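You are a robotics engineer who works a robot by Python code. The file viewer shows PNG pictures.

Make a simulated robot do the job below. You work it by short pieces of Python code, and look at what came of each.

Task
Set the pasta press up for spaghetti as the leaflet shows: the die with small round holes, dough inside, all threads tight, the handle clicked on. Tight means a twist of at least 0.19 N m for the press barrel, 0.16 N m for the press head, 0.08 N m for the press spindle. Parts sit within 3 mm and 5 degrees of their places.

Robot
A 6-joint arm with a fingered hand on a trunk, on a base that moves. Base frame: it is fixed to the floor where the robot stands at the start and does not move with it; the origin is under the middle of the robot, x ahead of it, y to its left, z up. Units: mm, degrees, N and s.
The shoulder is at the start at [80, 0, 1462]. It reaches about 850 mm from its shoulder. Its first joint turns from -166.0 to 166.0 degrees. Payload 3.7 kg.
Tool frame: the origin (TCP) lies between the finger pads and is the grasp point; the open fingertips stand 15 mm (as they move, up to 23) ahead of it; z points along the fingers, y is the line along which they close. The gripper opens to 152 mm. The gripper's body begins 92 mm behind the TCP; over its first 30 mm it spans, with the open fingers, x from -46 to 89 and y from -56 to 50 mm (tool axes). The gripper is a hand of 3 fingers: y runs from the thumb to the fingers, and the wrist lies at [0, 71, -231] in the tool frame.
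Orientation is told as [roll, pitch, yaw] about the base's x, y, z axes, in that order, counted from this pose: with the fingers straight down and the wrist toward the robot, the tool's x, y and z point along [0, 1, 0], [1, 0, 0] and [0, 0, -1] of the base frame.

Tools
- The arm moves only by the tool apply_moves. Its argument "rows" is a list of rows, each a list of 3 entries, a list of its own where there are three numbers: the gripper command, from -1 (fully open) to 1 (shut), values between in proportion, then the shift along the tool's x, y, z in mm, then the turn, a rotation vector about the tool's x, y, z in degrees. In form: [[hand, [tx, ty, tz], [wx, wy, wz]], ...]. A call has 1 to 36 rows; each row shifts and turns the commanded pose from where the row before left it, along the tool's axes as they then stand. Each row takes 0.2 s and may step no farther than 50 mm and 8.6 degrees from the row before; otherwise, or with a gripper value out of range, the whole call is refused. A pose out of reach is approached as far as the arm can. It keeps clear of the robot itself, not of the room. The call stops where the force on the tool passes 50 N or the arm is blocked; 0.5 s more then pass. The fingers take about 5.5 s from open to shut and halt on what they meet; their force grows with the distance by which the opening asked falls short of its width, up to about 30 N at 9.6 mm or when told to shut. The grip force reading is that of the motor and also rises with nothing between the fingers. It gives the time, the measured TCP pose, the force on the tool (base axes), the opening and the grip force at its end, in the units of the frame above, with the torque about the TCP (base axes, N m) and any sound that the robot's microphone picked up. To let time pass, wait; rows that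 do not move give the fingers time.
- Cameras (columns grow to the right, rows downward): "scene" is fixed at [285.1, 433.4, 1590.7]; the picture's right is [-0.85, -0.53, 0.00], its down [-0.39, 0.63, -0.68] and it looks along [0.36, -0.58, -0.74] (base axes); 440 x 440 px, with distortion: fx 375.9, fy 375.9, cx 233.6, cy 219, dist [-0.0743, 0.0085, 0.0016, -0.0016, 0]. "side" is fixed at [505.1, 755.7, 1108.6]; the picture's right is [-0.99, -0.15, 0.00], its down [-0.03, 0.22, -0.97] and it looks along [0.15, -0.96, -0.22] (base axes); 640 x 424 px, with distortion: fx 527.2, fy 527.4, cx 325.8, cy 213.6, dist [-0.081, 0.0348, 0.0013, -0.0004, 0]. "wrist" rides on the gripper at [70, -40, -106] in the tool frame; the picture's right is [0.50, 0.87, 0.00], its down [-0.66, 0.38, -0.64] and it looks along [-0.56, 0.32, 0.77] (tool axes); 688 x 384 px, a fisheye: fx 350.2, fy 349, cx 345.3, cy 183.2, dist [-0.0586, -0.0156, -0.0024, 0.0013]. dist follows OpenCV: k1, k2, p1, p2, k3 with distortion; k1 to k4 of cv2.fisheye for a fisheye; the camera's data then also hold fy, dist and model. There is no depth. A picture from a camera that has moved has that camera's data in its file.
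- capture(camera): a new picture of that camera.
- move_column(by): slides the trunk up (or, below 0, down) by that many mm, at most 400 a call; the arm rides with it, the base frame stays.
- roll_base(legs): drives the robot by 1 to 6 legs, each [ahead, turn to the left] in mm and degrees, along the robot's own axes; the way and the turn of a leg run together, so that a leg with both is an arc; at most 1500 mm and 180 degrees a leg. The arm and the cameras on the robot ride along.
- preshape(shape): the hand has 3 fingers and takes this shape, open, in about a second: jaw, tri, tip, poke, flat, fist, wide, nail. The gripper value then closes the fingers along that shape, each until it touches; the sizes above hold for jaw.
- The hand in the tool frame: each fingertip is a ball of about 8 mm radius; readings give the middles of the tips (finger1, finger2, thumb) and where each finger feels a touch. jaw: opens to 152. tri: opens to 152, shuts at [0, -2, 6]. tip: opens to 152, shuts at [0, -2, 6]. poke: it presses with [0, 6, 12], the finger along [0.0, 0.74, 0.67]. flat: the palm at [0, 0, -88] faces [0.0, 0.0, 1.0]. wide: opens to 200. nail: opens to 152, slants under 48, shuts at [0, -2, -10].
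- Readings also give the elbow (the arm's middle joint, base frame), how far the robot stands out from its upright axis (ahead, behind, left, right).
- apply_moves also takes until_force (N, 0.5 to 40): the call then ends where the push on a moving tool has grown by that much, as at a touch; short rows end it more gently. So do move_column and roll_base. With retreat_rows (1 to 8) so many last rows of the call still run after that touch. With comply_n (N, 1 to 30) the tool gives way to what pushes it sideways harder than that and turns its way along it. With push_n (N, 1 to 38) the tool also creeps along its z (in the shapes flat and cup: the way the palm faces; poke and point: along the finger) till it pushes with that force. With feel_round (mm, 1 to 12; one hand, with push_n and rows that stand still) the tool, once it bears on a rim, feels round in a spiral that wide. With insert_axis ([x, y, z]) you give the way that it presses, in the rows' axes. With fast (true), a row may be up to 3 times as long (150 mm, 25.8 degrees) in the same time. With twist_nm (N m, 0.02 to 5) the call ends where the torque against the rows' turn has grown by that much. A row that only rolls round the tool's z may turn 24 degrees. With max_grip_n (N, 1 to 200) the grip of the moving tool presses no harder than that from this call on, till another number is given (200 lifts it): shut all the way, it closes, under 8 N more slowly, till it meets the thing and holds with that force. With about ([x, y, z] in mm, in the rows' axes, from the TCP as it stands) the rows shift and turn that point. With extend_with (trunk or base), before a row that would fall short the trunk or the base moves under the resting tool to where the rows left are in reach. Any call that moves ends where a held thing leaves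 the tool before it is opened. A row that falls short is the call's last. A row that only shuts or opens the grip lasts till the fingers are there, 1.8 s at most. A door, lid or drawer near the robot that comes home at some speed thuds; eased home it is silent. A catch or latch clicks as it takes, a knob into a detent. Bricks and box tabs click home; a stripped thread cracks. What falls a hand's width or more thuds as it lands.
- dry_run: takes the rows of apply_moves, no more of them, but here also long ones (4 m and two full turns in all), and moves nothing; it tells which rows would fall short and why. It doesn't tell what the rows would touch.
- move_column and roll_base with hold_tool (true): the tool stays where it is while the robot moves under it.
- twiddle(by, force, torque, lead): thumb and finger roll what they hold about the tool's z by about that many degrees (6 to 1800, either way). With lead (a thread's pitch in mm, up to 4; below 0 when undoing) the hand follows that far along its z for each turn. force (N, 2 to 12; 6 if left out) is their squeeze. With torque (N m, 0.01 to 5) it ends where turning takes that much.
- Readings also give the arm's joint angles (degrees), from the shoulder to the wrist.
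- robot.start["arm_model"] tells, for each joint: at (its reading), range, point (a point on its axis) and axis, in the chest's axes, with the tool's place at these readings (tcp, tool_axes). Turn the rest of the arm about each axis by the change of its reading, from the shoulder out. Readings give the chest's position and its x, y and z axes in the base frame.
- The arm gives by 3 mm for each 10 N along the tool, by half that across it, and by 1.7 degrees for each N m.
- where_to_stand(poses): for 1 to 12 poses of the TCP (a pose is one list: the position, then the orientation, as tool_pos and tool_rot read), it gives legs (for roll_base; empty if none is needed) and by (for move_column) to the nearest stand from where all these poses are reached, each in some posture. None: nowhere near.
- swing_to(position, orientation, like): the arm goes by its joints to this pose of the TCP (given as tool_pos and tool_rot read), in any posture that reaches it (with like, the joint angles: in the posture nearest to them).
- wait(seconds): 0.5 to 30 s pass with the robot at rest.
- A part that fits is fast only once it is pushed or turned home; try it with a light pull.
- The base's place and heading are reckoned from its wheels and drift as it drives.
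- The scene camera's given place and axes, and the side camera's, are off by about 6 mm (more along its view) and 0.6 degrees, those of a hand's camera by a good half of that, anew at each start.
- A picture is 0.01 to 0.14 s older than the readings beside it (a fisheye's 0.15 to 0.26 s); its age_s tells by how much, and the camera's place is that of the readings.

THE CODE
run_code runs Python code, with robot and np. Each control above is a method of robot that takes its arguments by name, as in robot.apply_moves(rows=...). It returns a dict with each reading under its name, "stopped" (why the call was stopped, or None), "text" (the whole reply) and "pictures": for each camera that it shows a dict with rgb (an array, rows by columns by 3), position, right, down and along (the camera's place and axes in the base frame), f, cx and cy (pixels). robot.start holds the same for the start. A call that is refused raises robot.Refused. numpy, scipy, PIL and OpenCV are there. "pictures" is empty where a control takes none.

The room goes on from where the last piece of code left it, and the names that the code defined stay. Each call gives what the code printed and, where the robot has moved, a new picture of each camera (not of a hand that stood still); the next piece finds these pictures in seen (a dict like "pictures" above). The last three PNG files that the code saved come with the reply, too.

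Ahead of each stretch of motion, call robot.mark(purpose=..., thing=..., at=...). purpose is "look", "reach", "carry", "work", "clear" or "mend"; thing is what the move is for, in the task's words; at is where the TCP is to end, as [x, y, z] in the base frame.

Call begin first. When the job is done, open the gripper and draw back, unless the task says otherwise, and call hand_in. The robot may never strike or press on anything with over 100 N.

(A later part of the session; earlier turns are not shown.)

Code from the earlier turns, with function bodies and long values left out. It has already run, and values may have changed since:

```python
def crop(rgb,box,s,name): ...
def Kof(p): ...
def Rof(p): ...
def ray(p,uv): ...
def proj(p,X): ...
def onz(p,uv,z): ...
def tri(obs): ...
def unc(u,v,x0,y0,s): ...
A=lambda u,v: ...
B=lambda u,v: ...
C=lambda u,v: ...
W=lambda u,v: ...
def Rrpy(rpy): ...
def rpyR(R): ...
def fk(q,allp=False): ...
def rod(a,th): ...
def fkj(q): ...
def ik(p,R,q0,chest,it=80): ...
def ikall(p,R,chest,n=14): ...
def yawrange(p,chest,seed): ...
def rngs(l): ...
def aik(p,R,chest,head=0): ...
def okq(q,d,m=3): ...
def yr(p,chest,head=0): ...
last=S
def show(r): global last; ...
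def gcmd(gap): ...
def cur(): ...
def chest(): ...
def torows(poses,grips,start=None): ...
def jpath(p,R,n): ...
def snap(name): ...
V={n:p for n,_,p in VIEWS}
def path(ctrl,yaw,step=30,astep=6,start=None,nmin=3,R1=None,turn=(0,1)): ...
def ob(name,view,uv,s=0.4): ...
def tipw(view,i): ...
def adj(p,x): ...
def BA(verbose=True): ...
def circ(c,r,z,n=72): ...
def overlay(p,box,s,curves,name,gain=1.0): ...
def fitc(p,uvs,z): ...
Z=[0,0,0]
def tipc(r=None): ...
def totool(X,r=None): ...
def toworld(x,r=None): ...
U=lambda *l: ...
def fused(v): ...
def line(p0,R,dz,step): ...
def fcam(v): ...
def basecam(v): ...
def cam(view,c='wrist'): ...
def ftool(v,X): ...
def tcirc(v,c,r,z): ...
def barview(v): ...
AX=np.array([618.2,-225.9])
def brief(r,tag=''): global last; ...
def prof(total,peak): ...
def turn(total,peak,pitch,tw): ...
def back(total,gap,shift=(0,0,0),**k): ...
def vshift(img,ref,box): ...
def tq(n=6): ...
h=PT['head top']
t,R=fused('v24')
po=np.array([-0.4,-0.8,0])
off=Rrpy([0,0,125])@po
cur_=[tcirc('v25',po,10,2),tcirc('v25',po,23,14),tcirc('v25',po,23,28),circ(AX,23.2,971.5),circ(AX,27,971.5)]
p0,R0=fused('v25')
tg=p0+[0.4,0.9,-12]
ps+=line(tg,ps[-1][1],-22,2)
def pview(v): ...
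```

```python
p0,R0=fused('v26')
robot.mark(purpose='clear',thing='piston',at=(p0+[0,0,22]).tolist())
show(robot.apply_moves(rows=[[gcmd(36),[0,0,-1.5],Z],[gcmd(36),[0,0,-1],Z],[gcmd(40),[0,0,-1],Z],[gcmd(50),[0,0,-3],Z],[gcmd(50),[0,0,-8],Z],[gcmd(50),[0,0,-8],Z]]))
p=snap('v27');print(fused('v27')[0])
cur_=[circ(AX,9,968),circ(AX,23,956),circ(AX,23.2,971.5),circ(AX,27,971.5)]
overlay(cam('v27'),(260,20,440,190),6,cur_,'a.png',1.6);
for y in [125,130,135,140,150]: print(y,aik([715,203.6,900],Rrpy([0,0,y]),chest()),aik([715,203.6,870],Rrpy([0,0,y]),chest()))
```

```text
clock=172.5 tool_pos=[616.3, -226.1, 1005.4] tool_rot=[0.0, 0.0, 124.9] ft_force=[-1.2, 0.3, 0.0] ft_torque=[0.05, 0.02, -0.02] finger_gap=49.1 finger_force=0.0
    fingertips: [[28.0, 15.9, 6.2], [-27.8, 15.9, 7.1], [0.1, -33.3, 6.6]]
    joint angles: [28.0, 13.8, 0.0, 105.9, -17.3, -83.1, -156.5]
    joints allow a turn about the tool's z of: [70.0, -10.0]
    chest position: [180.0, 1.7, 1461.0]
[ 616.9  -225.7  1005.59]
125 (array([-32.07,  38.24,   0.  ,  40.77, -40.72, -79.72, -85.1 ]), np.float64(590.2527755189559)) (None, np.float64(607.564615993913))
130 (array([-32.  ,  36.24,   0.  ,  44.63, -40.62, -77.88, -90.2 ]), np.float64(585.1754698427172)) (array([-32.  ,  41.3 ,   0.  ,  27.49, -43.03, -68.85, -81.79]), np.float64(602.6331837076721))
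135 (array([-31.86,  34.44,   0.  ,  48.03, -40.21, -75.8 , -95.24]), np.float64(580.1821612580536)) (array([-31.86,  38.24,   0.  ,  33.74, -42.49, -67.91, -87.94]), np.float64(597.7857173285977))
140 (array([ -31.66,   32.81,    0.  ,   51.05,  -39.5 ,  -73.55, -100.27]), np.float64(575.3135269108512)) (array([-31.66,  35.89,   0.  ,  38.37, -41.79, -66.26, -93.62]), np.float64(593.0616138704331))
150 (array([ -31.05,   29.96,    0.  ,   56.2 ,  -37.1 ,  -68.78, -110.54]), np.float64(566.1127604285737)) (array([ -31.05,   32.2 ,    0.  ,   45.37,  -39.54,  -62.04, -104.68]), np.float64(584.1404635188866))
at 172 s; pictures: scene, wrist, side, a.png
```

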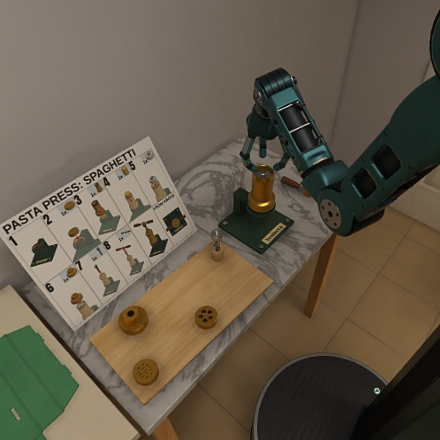

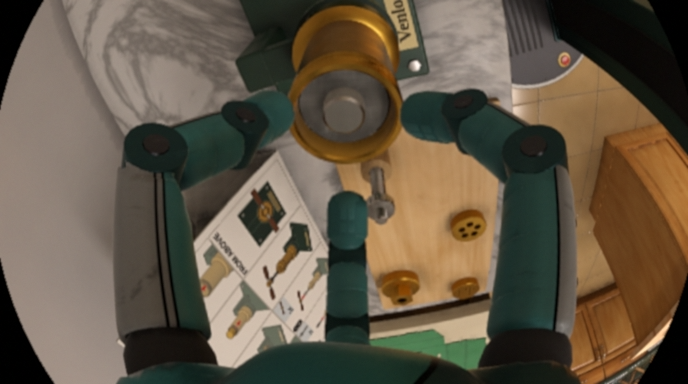

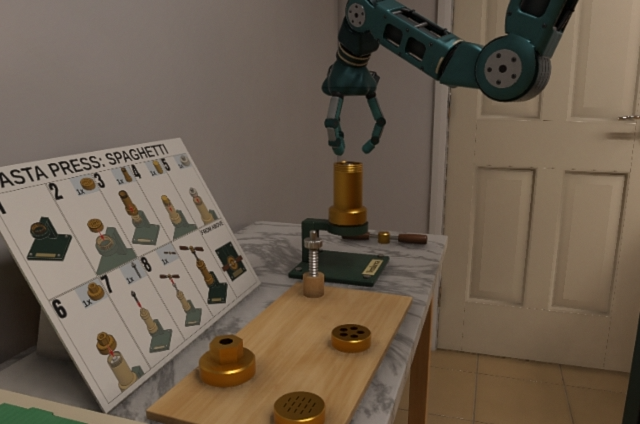

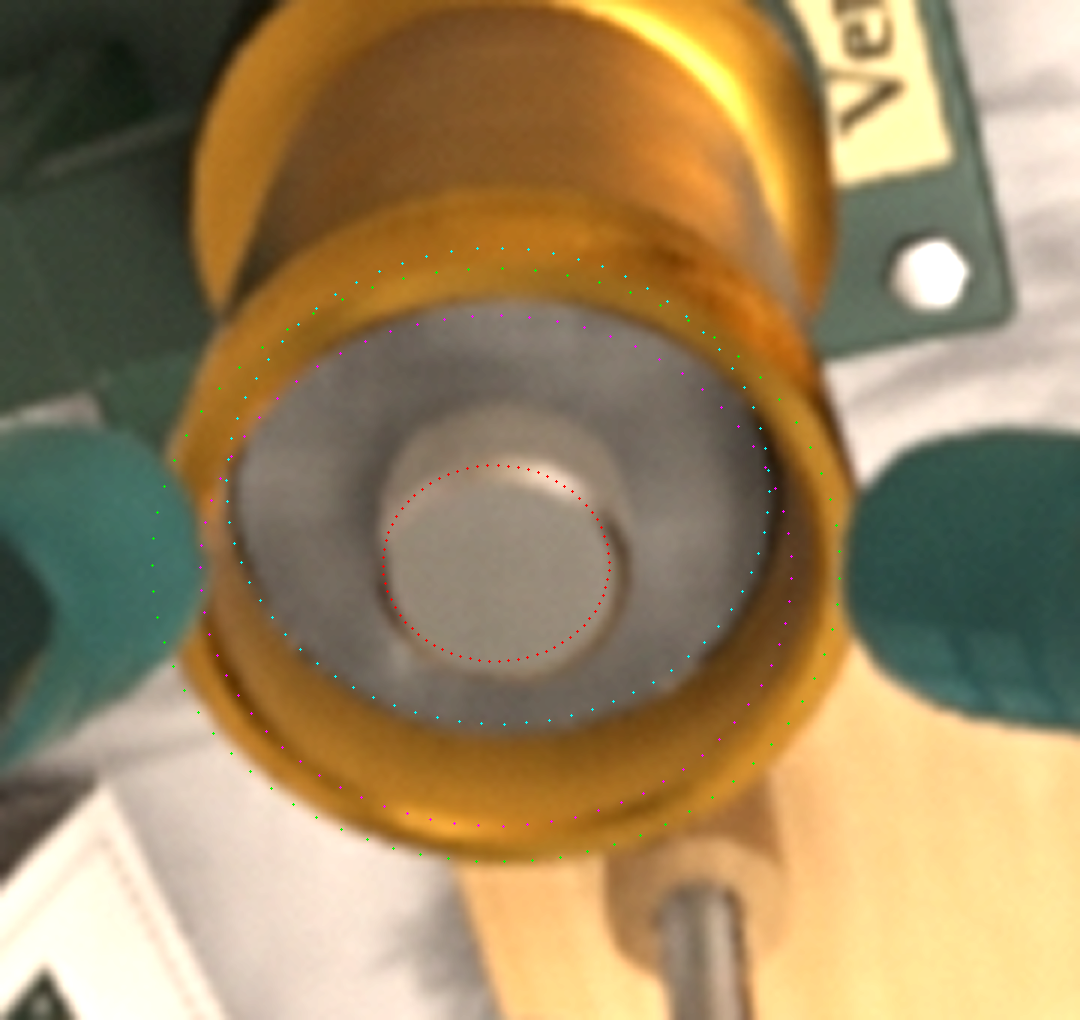

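```python
p0,R0=fused('v27');tg=np.array([715,203.6,903.])
ps=path([p0+[20,120,10],tg+[0,0,80],tg],135,step=30,start=(p0,R0))
rows=torows(ps,gcmd(88),start=(p0,R0))
d=robot.dry_run(rows=rows);print(d['text'])
if 'every row is in reach' in d['text']:
    robot.mark(purpose='reach',thing='press head',at=[715,203.6,792])
    brief(robot.apply_moves(rows=rows))
    brief(robot.move_column(by=-90))
    p=snap('v28');print(fused('v28')[0])
    cur_=[circ(h,7.7,815),circ(h,33.5,773),circ(h,33.5,791)]
    overlay(cam('v28'),(250,20,450,230),5,cur_,'a.png');overlay(cam('v28','side'),(170,300,290,400),8,cur_,'b.png',1.2);
```

```text
every row is in reach
fingertips at the last pose, as now bent (base frame): [[684.0, 196.0, 899.0], [724.0, 236.0, 899.0], [739.0, 181.0, 899.0]]
 176.3 [715.1, 204.1, 905.5] [0.1, -0.1, 134.9] F [-0.4, -0.9, 0.4] T [0.06, 0.01, -0.01] gap 87.7 0.1 []
 177.9 [716.2, 206.5, 816.1] [0.0, -0.1, 134.9] F [-0.3, -0.4, 0.5] T [-0.01, -0.03, -0.01] gap 87.7 0.0 []
[715.9  206.16 816.29]
at 178 s; pictures: scene, wrist, side, a.png, b.png
```

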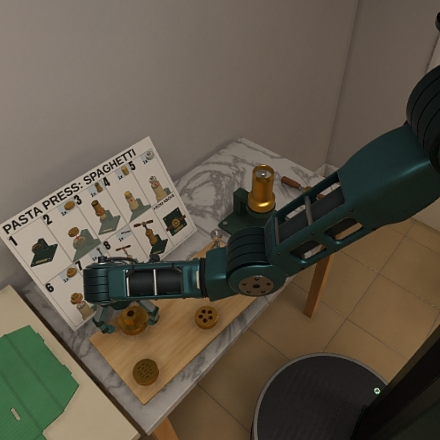

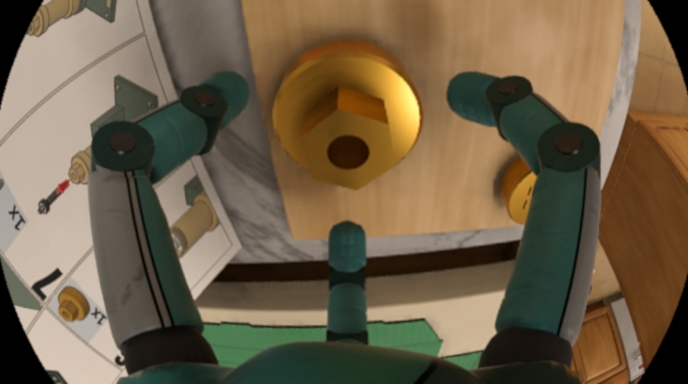

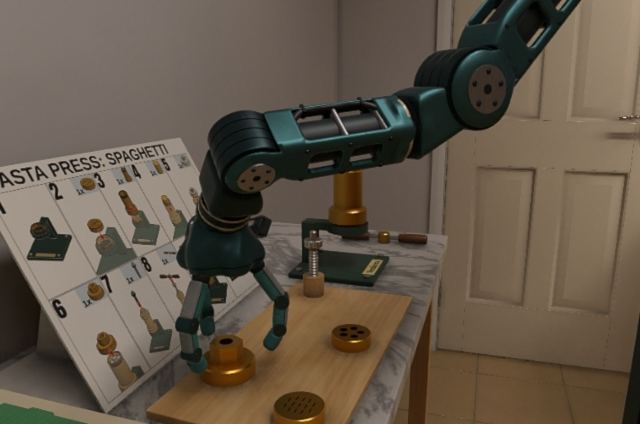

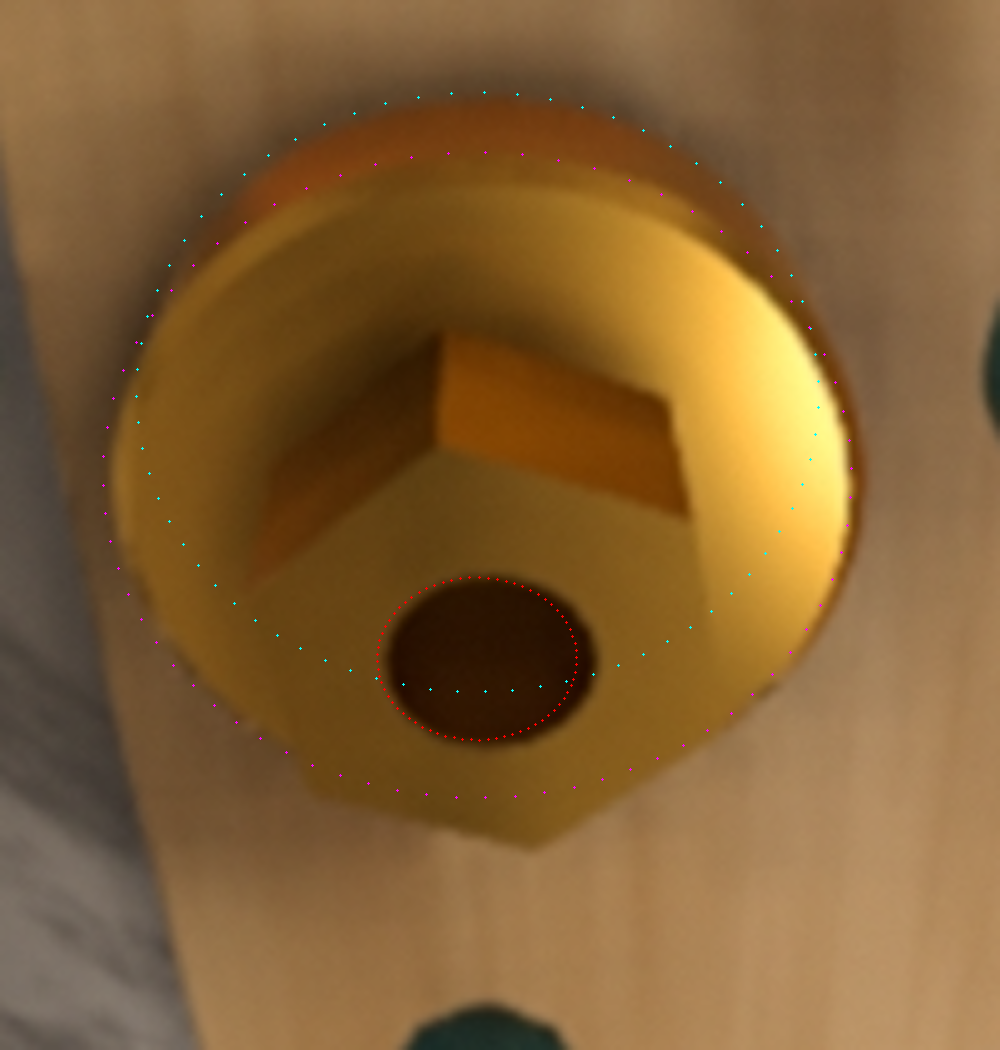

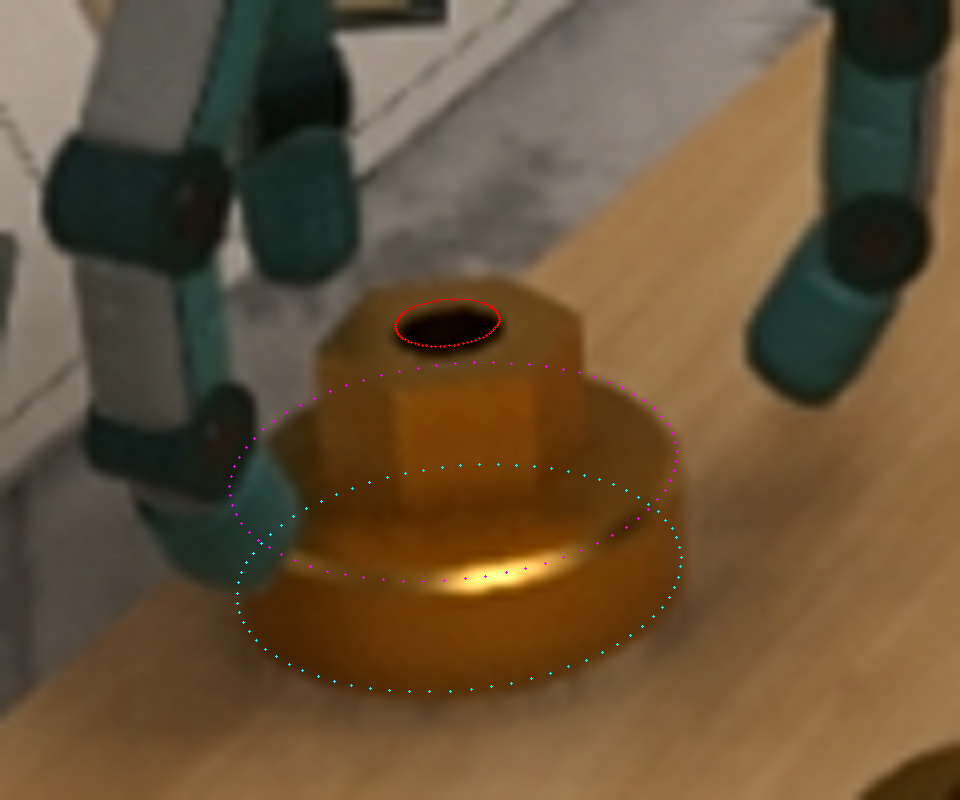

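```python
st=fused('v28');tg=np.array([714.8,204,790.3])
robot.mark(purpose='reach',thing='press head',at=tg.tolist())
show(robot.apply_moves(rows=torows(path([tg+[0,0,12],tg],135,step=6,start=st),gcmd(77),start=st)+[[1,Z,Z]],max_grip_n=16))
print(tipc());p=snap('v29');w=p['wrist']['rgb'];print(fused('v29')[0])
if last['finger_force']>10 and 58<last['finger_gap']<70:
    robot.mark(purpose='carry',thing='press head',at=(cur()[0]+[0,0,105]).tolist())
    show(robot.move_column(by=105))
    p=snap('v30');print(tipc())
    crop(np.hstack([w[10:270,230:460],p['wrist']['rgb'][10:270,230:460]]),(0,0,460,260),3,'a.png')
```

```text
clock=180.6 tool_pos=[716.3, 202.7, 789.8] tool_rot=[0.1, -0.2, 134.9] ft_force=[0.5, 0.6, 0.8] ft_torque=[0.0, 0.01, 0.04] finger_gap=62.0 finger_force=16.5
    fingertips: [[32.7, 18.6, 6.4], [-35.2, 20.3, 5.3], [0.1, -37.8, 6.3]]
    touch: [[28.4, 16.8, 6.7], [-31.3, 18.6, 5.7], [0.9, -32.2, 6.5]]
    joint angles: [-31.5, 36.7, 0.0, 39.3, -41.3, -70.8, -91.1]
    joints allow a turn about the tool's z of: [10.0, -60.0]
    chest position: [180.1, 1.6, 1369.3]
(array([-1.72,  0.87,  6.  ]), np.float64(38.71339886788895))
[715.78 203.   789.64]
clock=182.5 tool_pos=[716.1, 202.9, 893.5] tool_rot=[0.1, -0.1, 134.9] ft_force=[-1.7, 0.2, -3.9] ft_torque=[-0.02, -0.02, 0.02] finger_gap=62.0 finger_force=16.1
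    fingertips: [[32.7, 18.6, 6.4], [-35.2, 20.3, 5.3], [0.1, -37.8, 6.3]]
    touch: [[28.8, 17.5, 5.5], [-31.1, 17.3, 5.7], [0.6, -32.5, 6.0]]
    joint angles: [-31.5, 36.7, 0.0, 39.2, -41.4, -70.7, -90.9]
    chest position: [180.5, 2.1, 1475.9]
(array([-1.72,  0.87,  6.  ]), np.float64(38.71339886788895))
at 183 s; pictures: scene, wrist, side, a.png
```

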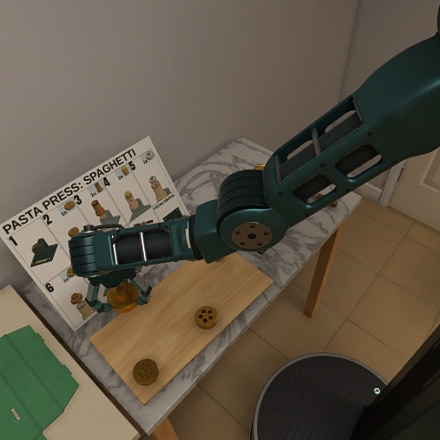

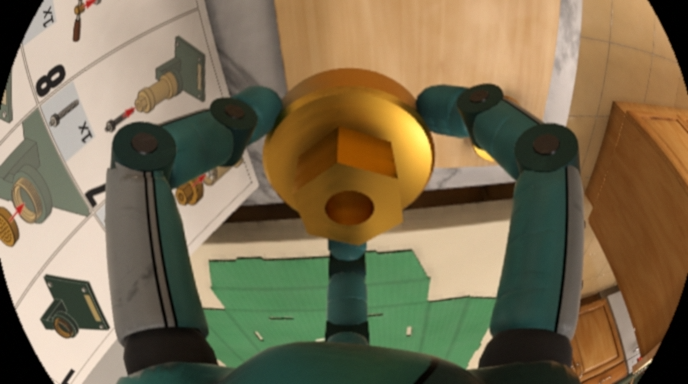

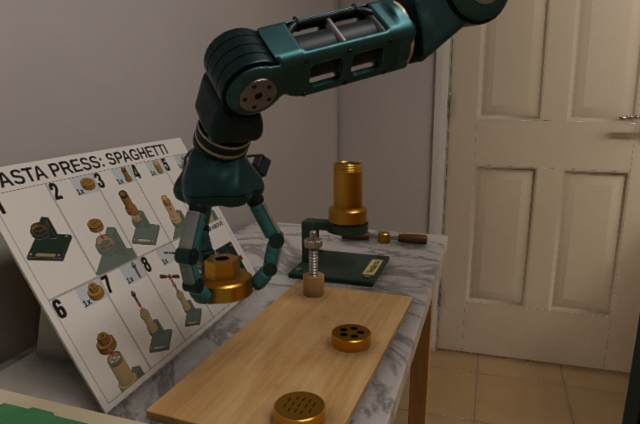

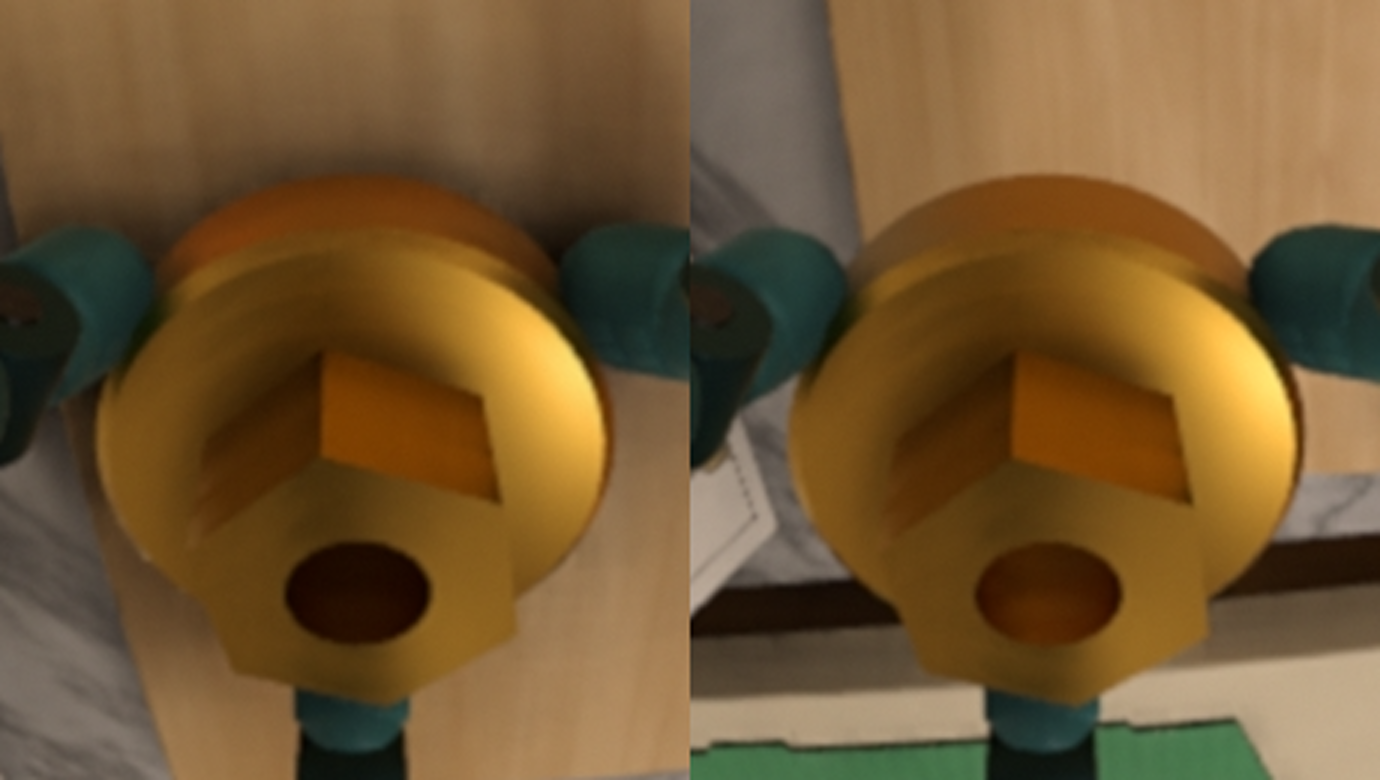

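```python
p0,R0=fused('v30');ho=np.array([-1.3,0.9,0]);off=Rrpy([0,0,135])@ho
tg=np.r_[AX,1004]-off
ps=path([p0+[-15,-40,90],[635,-100,1035],tg+[0,0,25],tg],135,step=28,start=(p0,R0))
print(np.array([p for p,_ in ps]))
robot.mark(purpose='carry',thing='press head',at=tg.tolist())
brief(robot.apply_moves(rows=torows(ps,1,start=(p0,R0))))
p=snap('v31');print(fused('v31')[0],tipc(),tg)
def hview(v):
    cur_=[tcirc(v,ho,8,-25),tcirc(v,ho,33.5,-1),tcirc(v,ho,33.5,16.7),circ(AX,27,971.5),circ(AX,36.5,885.5)]
    overlay(cam(v),(250,0,450,250),4,cur_,'a.png',1.2);overlay(cam(v,'side'),(305,110,395,190),10,cur_,'b.png',1.4);overlay(cam(v,'scene'),(225,130,305,210),10,cur_,'c.png',1.4)
hview('v31')
```

```text
[[ 714.    197.49  904.38]
 [ 710.91  188.39  919.49]
 [ 706.61  174.81  936.98]
 [ 701.06  156.18  955.07]
 [ 694.38  132.52  972.06]
 [ 686.79  104.49  986.76]
 [ 678.57   73.08  998.6 ]
 [ 669.98   39.38 1007.48]
 [ 661.3     4.5  1014.25]
 [ 652.9   -30.57 1020.34]
 [ 644.99  -65.21 1025.52]
 [ 637.83  -98.8  1029.48]
 [ 631.7  -130.7  1031.85]
 [ 626.94 -160.22 1032.14]
 [ 623.41 -186.46 1029.95]
 [ 620.5  -208.21 1024.83]
 [ 618.49 -223.15 1015.51]
 [ 617.92 -227.46 1004.  ]]
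 186.6 [619.1, -229.4, 1005.2] [0.0, -0.1, 135.2] F [-0.5, 0.1, -4.0] T [-0.02, -0.02, 0.04] gap 61.5 16.5 []
[ 618.96 -228.93 1004.71] (array([-1.72,  0.87,  6.  ]), np.float64(38.71339886788895)) [ 617.92 -227.46 1004.  ]
at 187 s; pictures: scene, wrist, side, a.png, b.png, c.png
```

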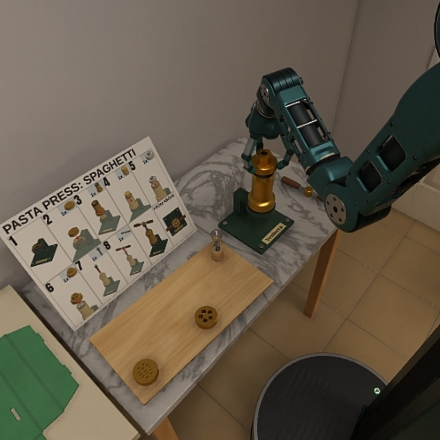

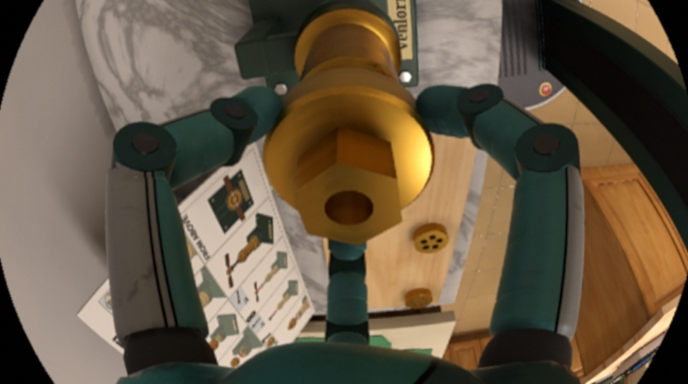

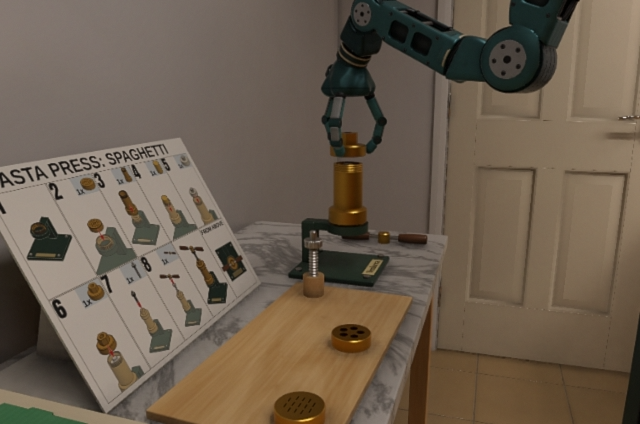

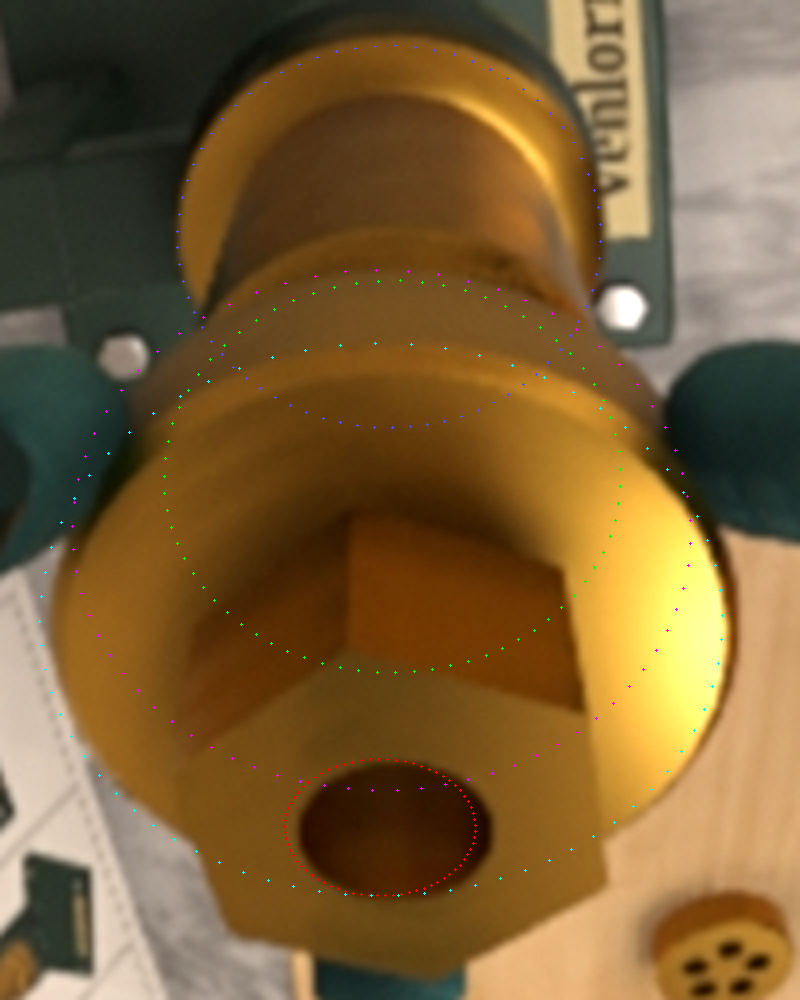

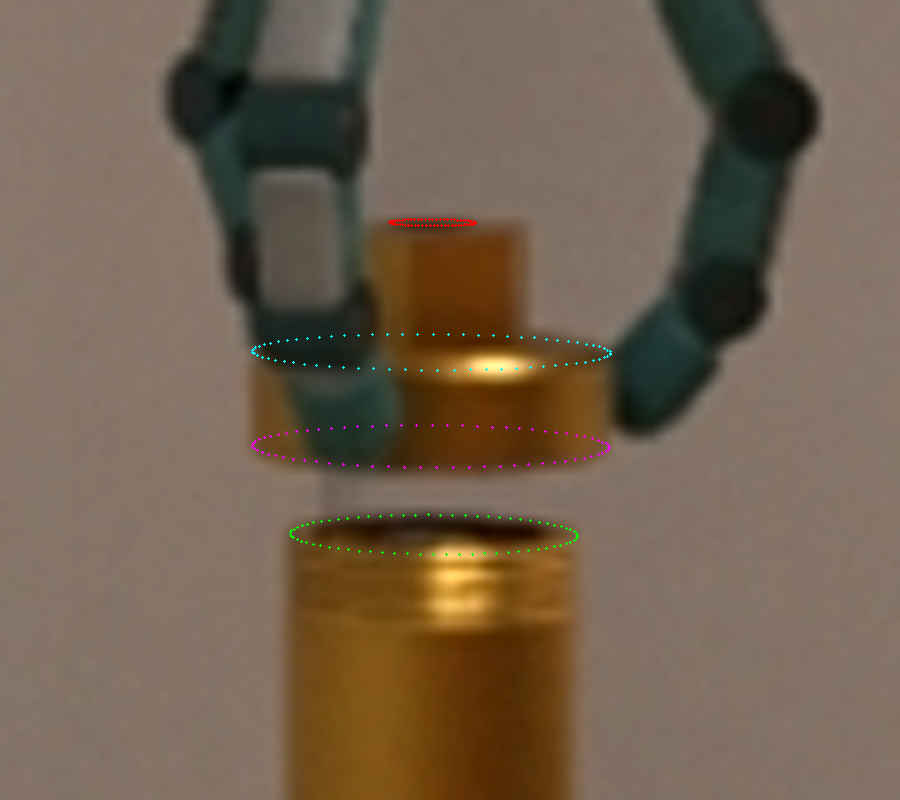

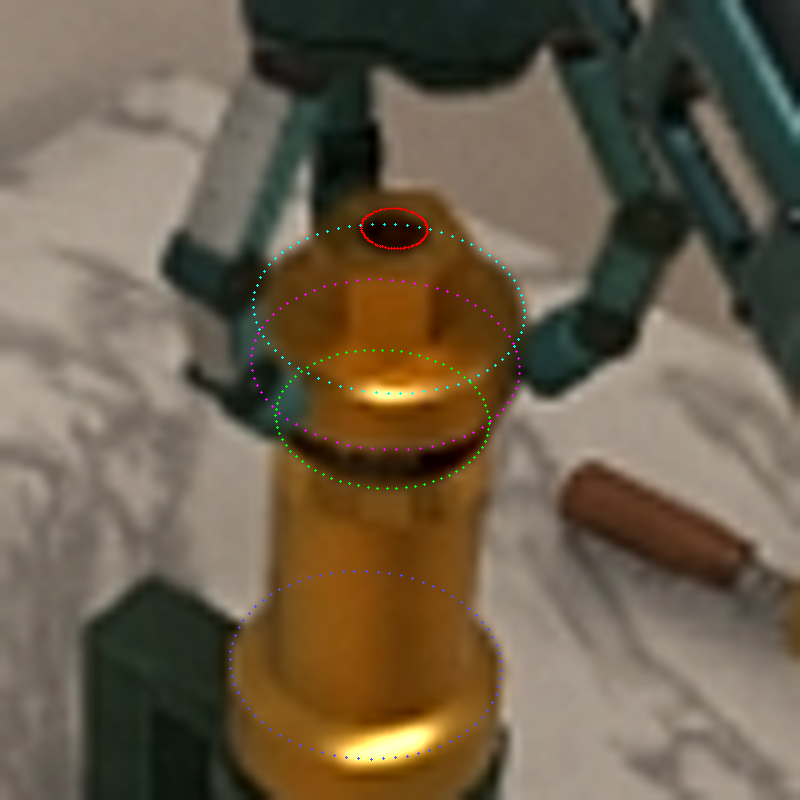

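```python
p0,R0=fused('v31');tg=p0+[-0.7,1.0,-12]
robot.mark(purpose='carry',thing='press head',at=[tg[0],tg[1],987])
ps=path([tg],135,step=4,start=(p0,R0));ps+=line(tg,ps[-1][1],-12,1.5)
brief(robot.apply_moves(rows=torows(ps,1,start=(p0,R0)),until_force=5))
p=snap('v32');print(fused('v32')[0],tipc());hview('v32')
```

```text
189.7 [619.2, -227.2, 984.9] [0.0, 0.3, 134.8] F [-1.0, 1.1, -1.9] T [0.05, -0.04, -0.02] gap 61.5 15.6 ["stopped in row 12: the force on the tool changed by as much as was asked; the commanded pose now lies on the row's line, as far along as the tool got"]
[ 618.94 -227.62  984.51] (array([-1.56,  0.96,  5.6 ]), np.float64(38.79979450055067))
at 190 s; pictures: scene, wrist, side, a.png, b.png, c.png
```

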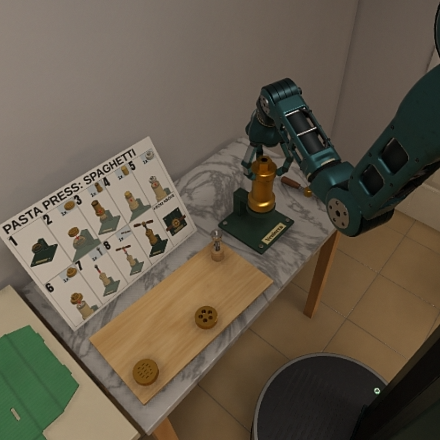

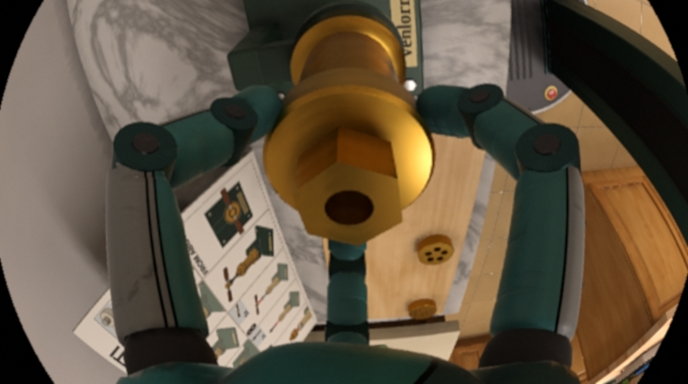

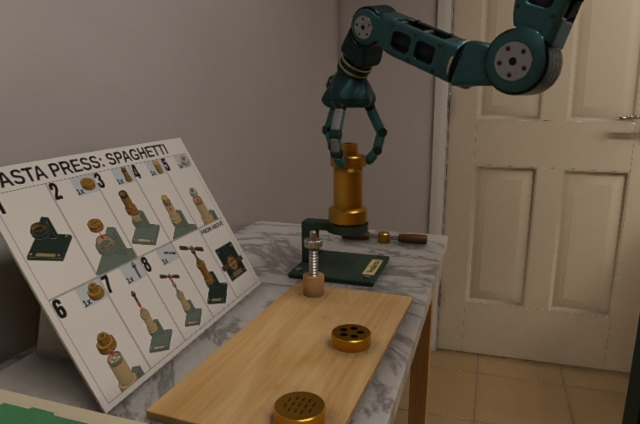

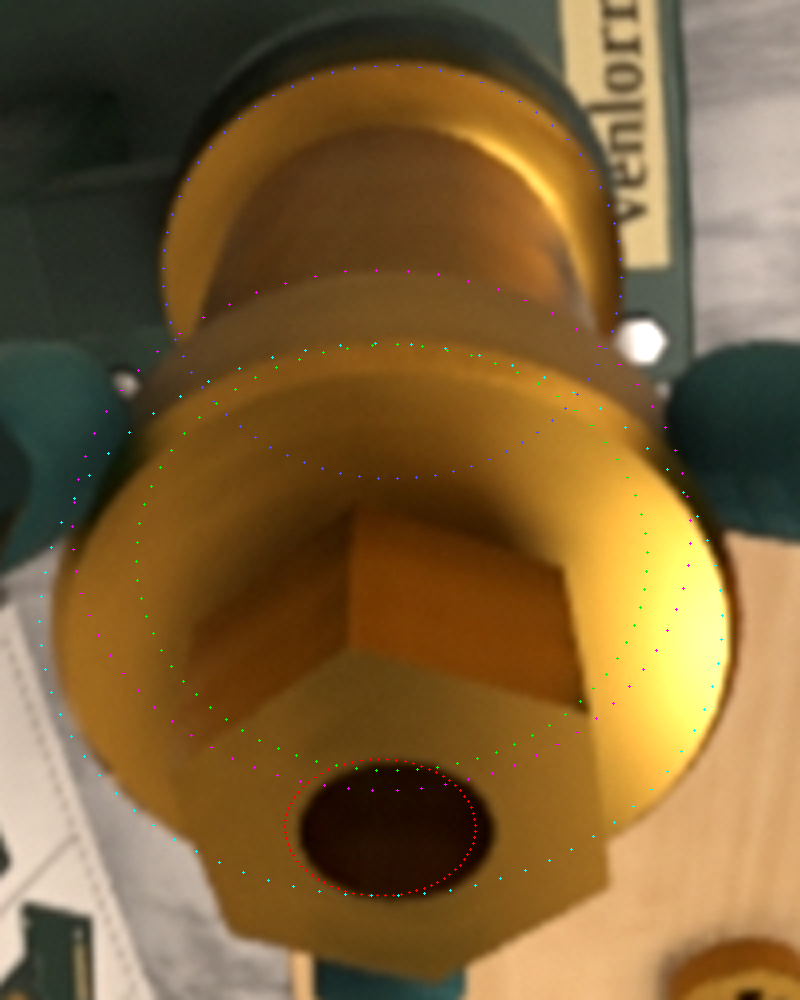

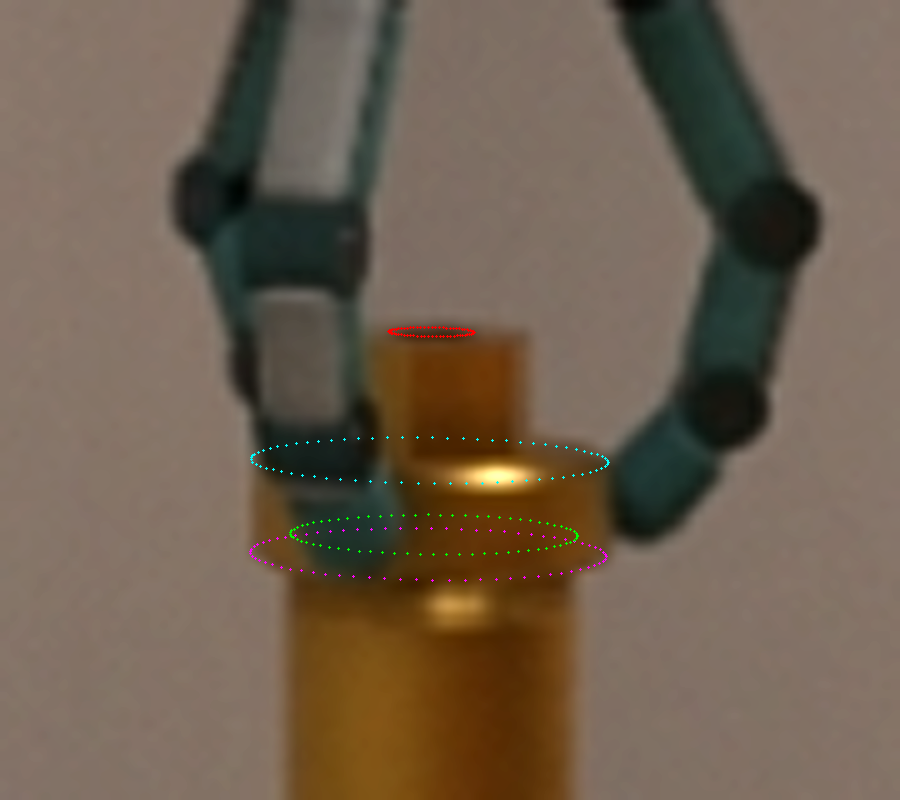

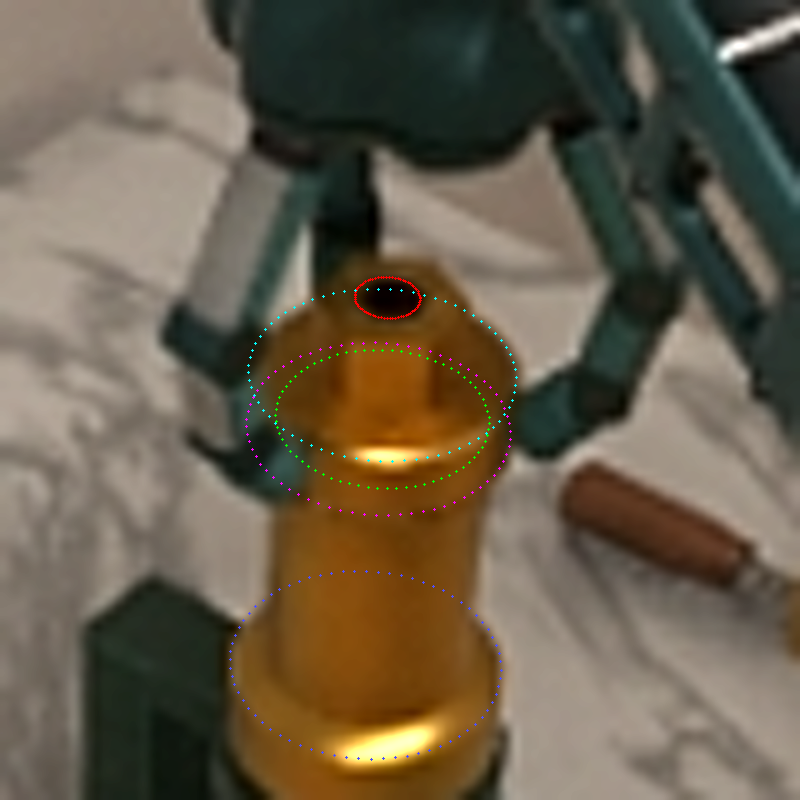

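```python
robot.mark(purpose='work',thing='press head',at=[618,-226,976])
ref=V['v32']['side']['rgb'];HB=(351,139,356,148)
def sidepic(): return robot.capture(camera='side')['pictures']['side']['rgb']
r=brief(robot.apply_moves(rows=[[1,[0,0,0.3],[0,0,1.8]],[1,[0,0,0.2],[0,0,4]]]+[[1,Z,[0,0,a]] for a in prof(73,7.5)],push_n=3,twist_nm=0.15,about=[-1.3,0.9,0]))
tot=79
if not r['stopped']:
    for i in range(5):
        back(80,75,shift=(-1.3,0.9,0) if i==0 else (0,0,0),max_grip_n=8)
        print('   turned',tot,'sunk px',vshift(sidepic(),ref,HB),tipc())
        r=turn(80,10,3,0.14);tot+=80
        if r['stopped'] or abs(r['ft_torque'][2])>0.11 or np.linalg.norm(r['ft_force'])>10: break
ho=np.zeros(3)
p=snap('v33');print(fused('v33')[0],tipc());hview('v33')
```

```text
192.8 [616.5, -226.6, 983.9] [-0.4, 0.3, 56.2] F [-2.3, -1.0, -0.3] T [-0.02, 0.05, 0.02] gap 61.7 15.9 []
back 196.5 [618.6, -226.5, 982.2] [-0.1, 0.4, 136.3] F [-0.8, -1.4, -1.0] T [0.02, 0.0, 0.02] gap 62.4 7.9 []
   turned 79 sunk px (np.float64(0.9507475217764957), np.float64(0.6999999999999869)) (array([-0.56,  1.03,  5.9 ]), np.float64(39.63497909665541))
turn 198.7 [616.2, -226.0, 982.5] [-0.2, 0.1, 56.1] F [0.3, 1.4, 0.9] T [0.01, 0.05, 0.06] gap 62.4 7.8 []
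back 202.2 [616.7, -226.1, 982.8] [0.2, 0.3, 136.2] F [0.7, 0.5, -0.3] T [0.02, 0.02, -0.01] gap 63.0 8.3 []
   turned 159 sunk px (np.float64(0.9944656413957708), np.float64(0.7499999999999867)) (array([0.51, 0.47, 5.97]), np.float64(39.07436739276056))
turn 204.6 [616.3, -226.0, 982.0] [-0.2, 0.3, 56.3] F [0.7, 0.1, 1.0] T [-0.03, 0.07, 0.01] gap 62.1 7.9 []
back 208.1 [619.2, -225.8, 983.0] [0.2, 0.3, 136.3] F [-0.2, -0.4, 0.4] T [-0.04, 0.0, 0.04] gap 62.7 8.1 []
   turned 239 sunk px (np.float64(0.9964285178429698), np.float64(1.249999999999985)) (array([-0.7 ,  0.94,  5.93]), np.float64(39.54875944214777))
turn 210.2 [617.8, -226.4, 980.8] [-0.4, 0.4, 56.3] F [0.5, 0.2, 1.0] T [0.04, 0.03, 0.03] gap 62.2 8.0 []
back 213.7 [617.2, -227.0, 980.1] [0.0, 0.5, 136.1] F [0.4, 0.1, -0.2] T [-0.04, 0.0, 0.03] gap 62.3 7.6 []
   turned 319 sunk px (np.float64(0.9825622373389326), np.float64(1.5499999999999838)) (array([-0.74,  0.92,  5.87]), np.float64(39.5275234928361))
turn 215.9 [616.7, -226.1, 979.7] [-0.2, 0.4, 56.1] F [-0.5, -0.3, 0.2] T [0.0, 0.01, 0.03] gap 62.5 8.4 []
back 219.4 [618.7, -226.9, 979.7] [-0.1, 0.7, 136.1] F [-1.0, 0.0, 0.3] T [-0.05, -0.03, -0.04] gap 63.8 8.1 []
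   turned 399 sunk px (np.float64(0.9960102307316563), np.float64(1.799999999999983)) (array([-0.74,  0.03,  5.77]), np.float64(39.96163463915505))
turn 221.7 [617.9, -226.2, 979.8] [-0.1, 0.4, 56.0] F [-0.7, 0.8, -0.7] T [-0.02, 0.03, 0.04] gap 63.4 8.5 []
[ 617.7  -225.58  979.76] (array([-0.03, -0.37,  5.8 ]), np.float64(39.54110552273847))
at 222 s; pictures: scene, wrist, side, a.png, b.png, c.png
```

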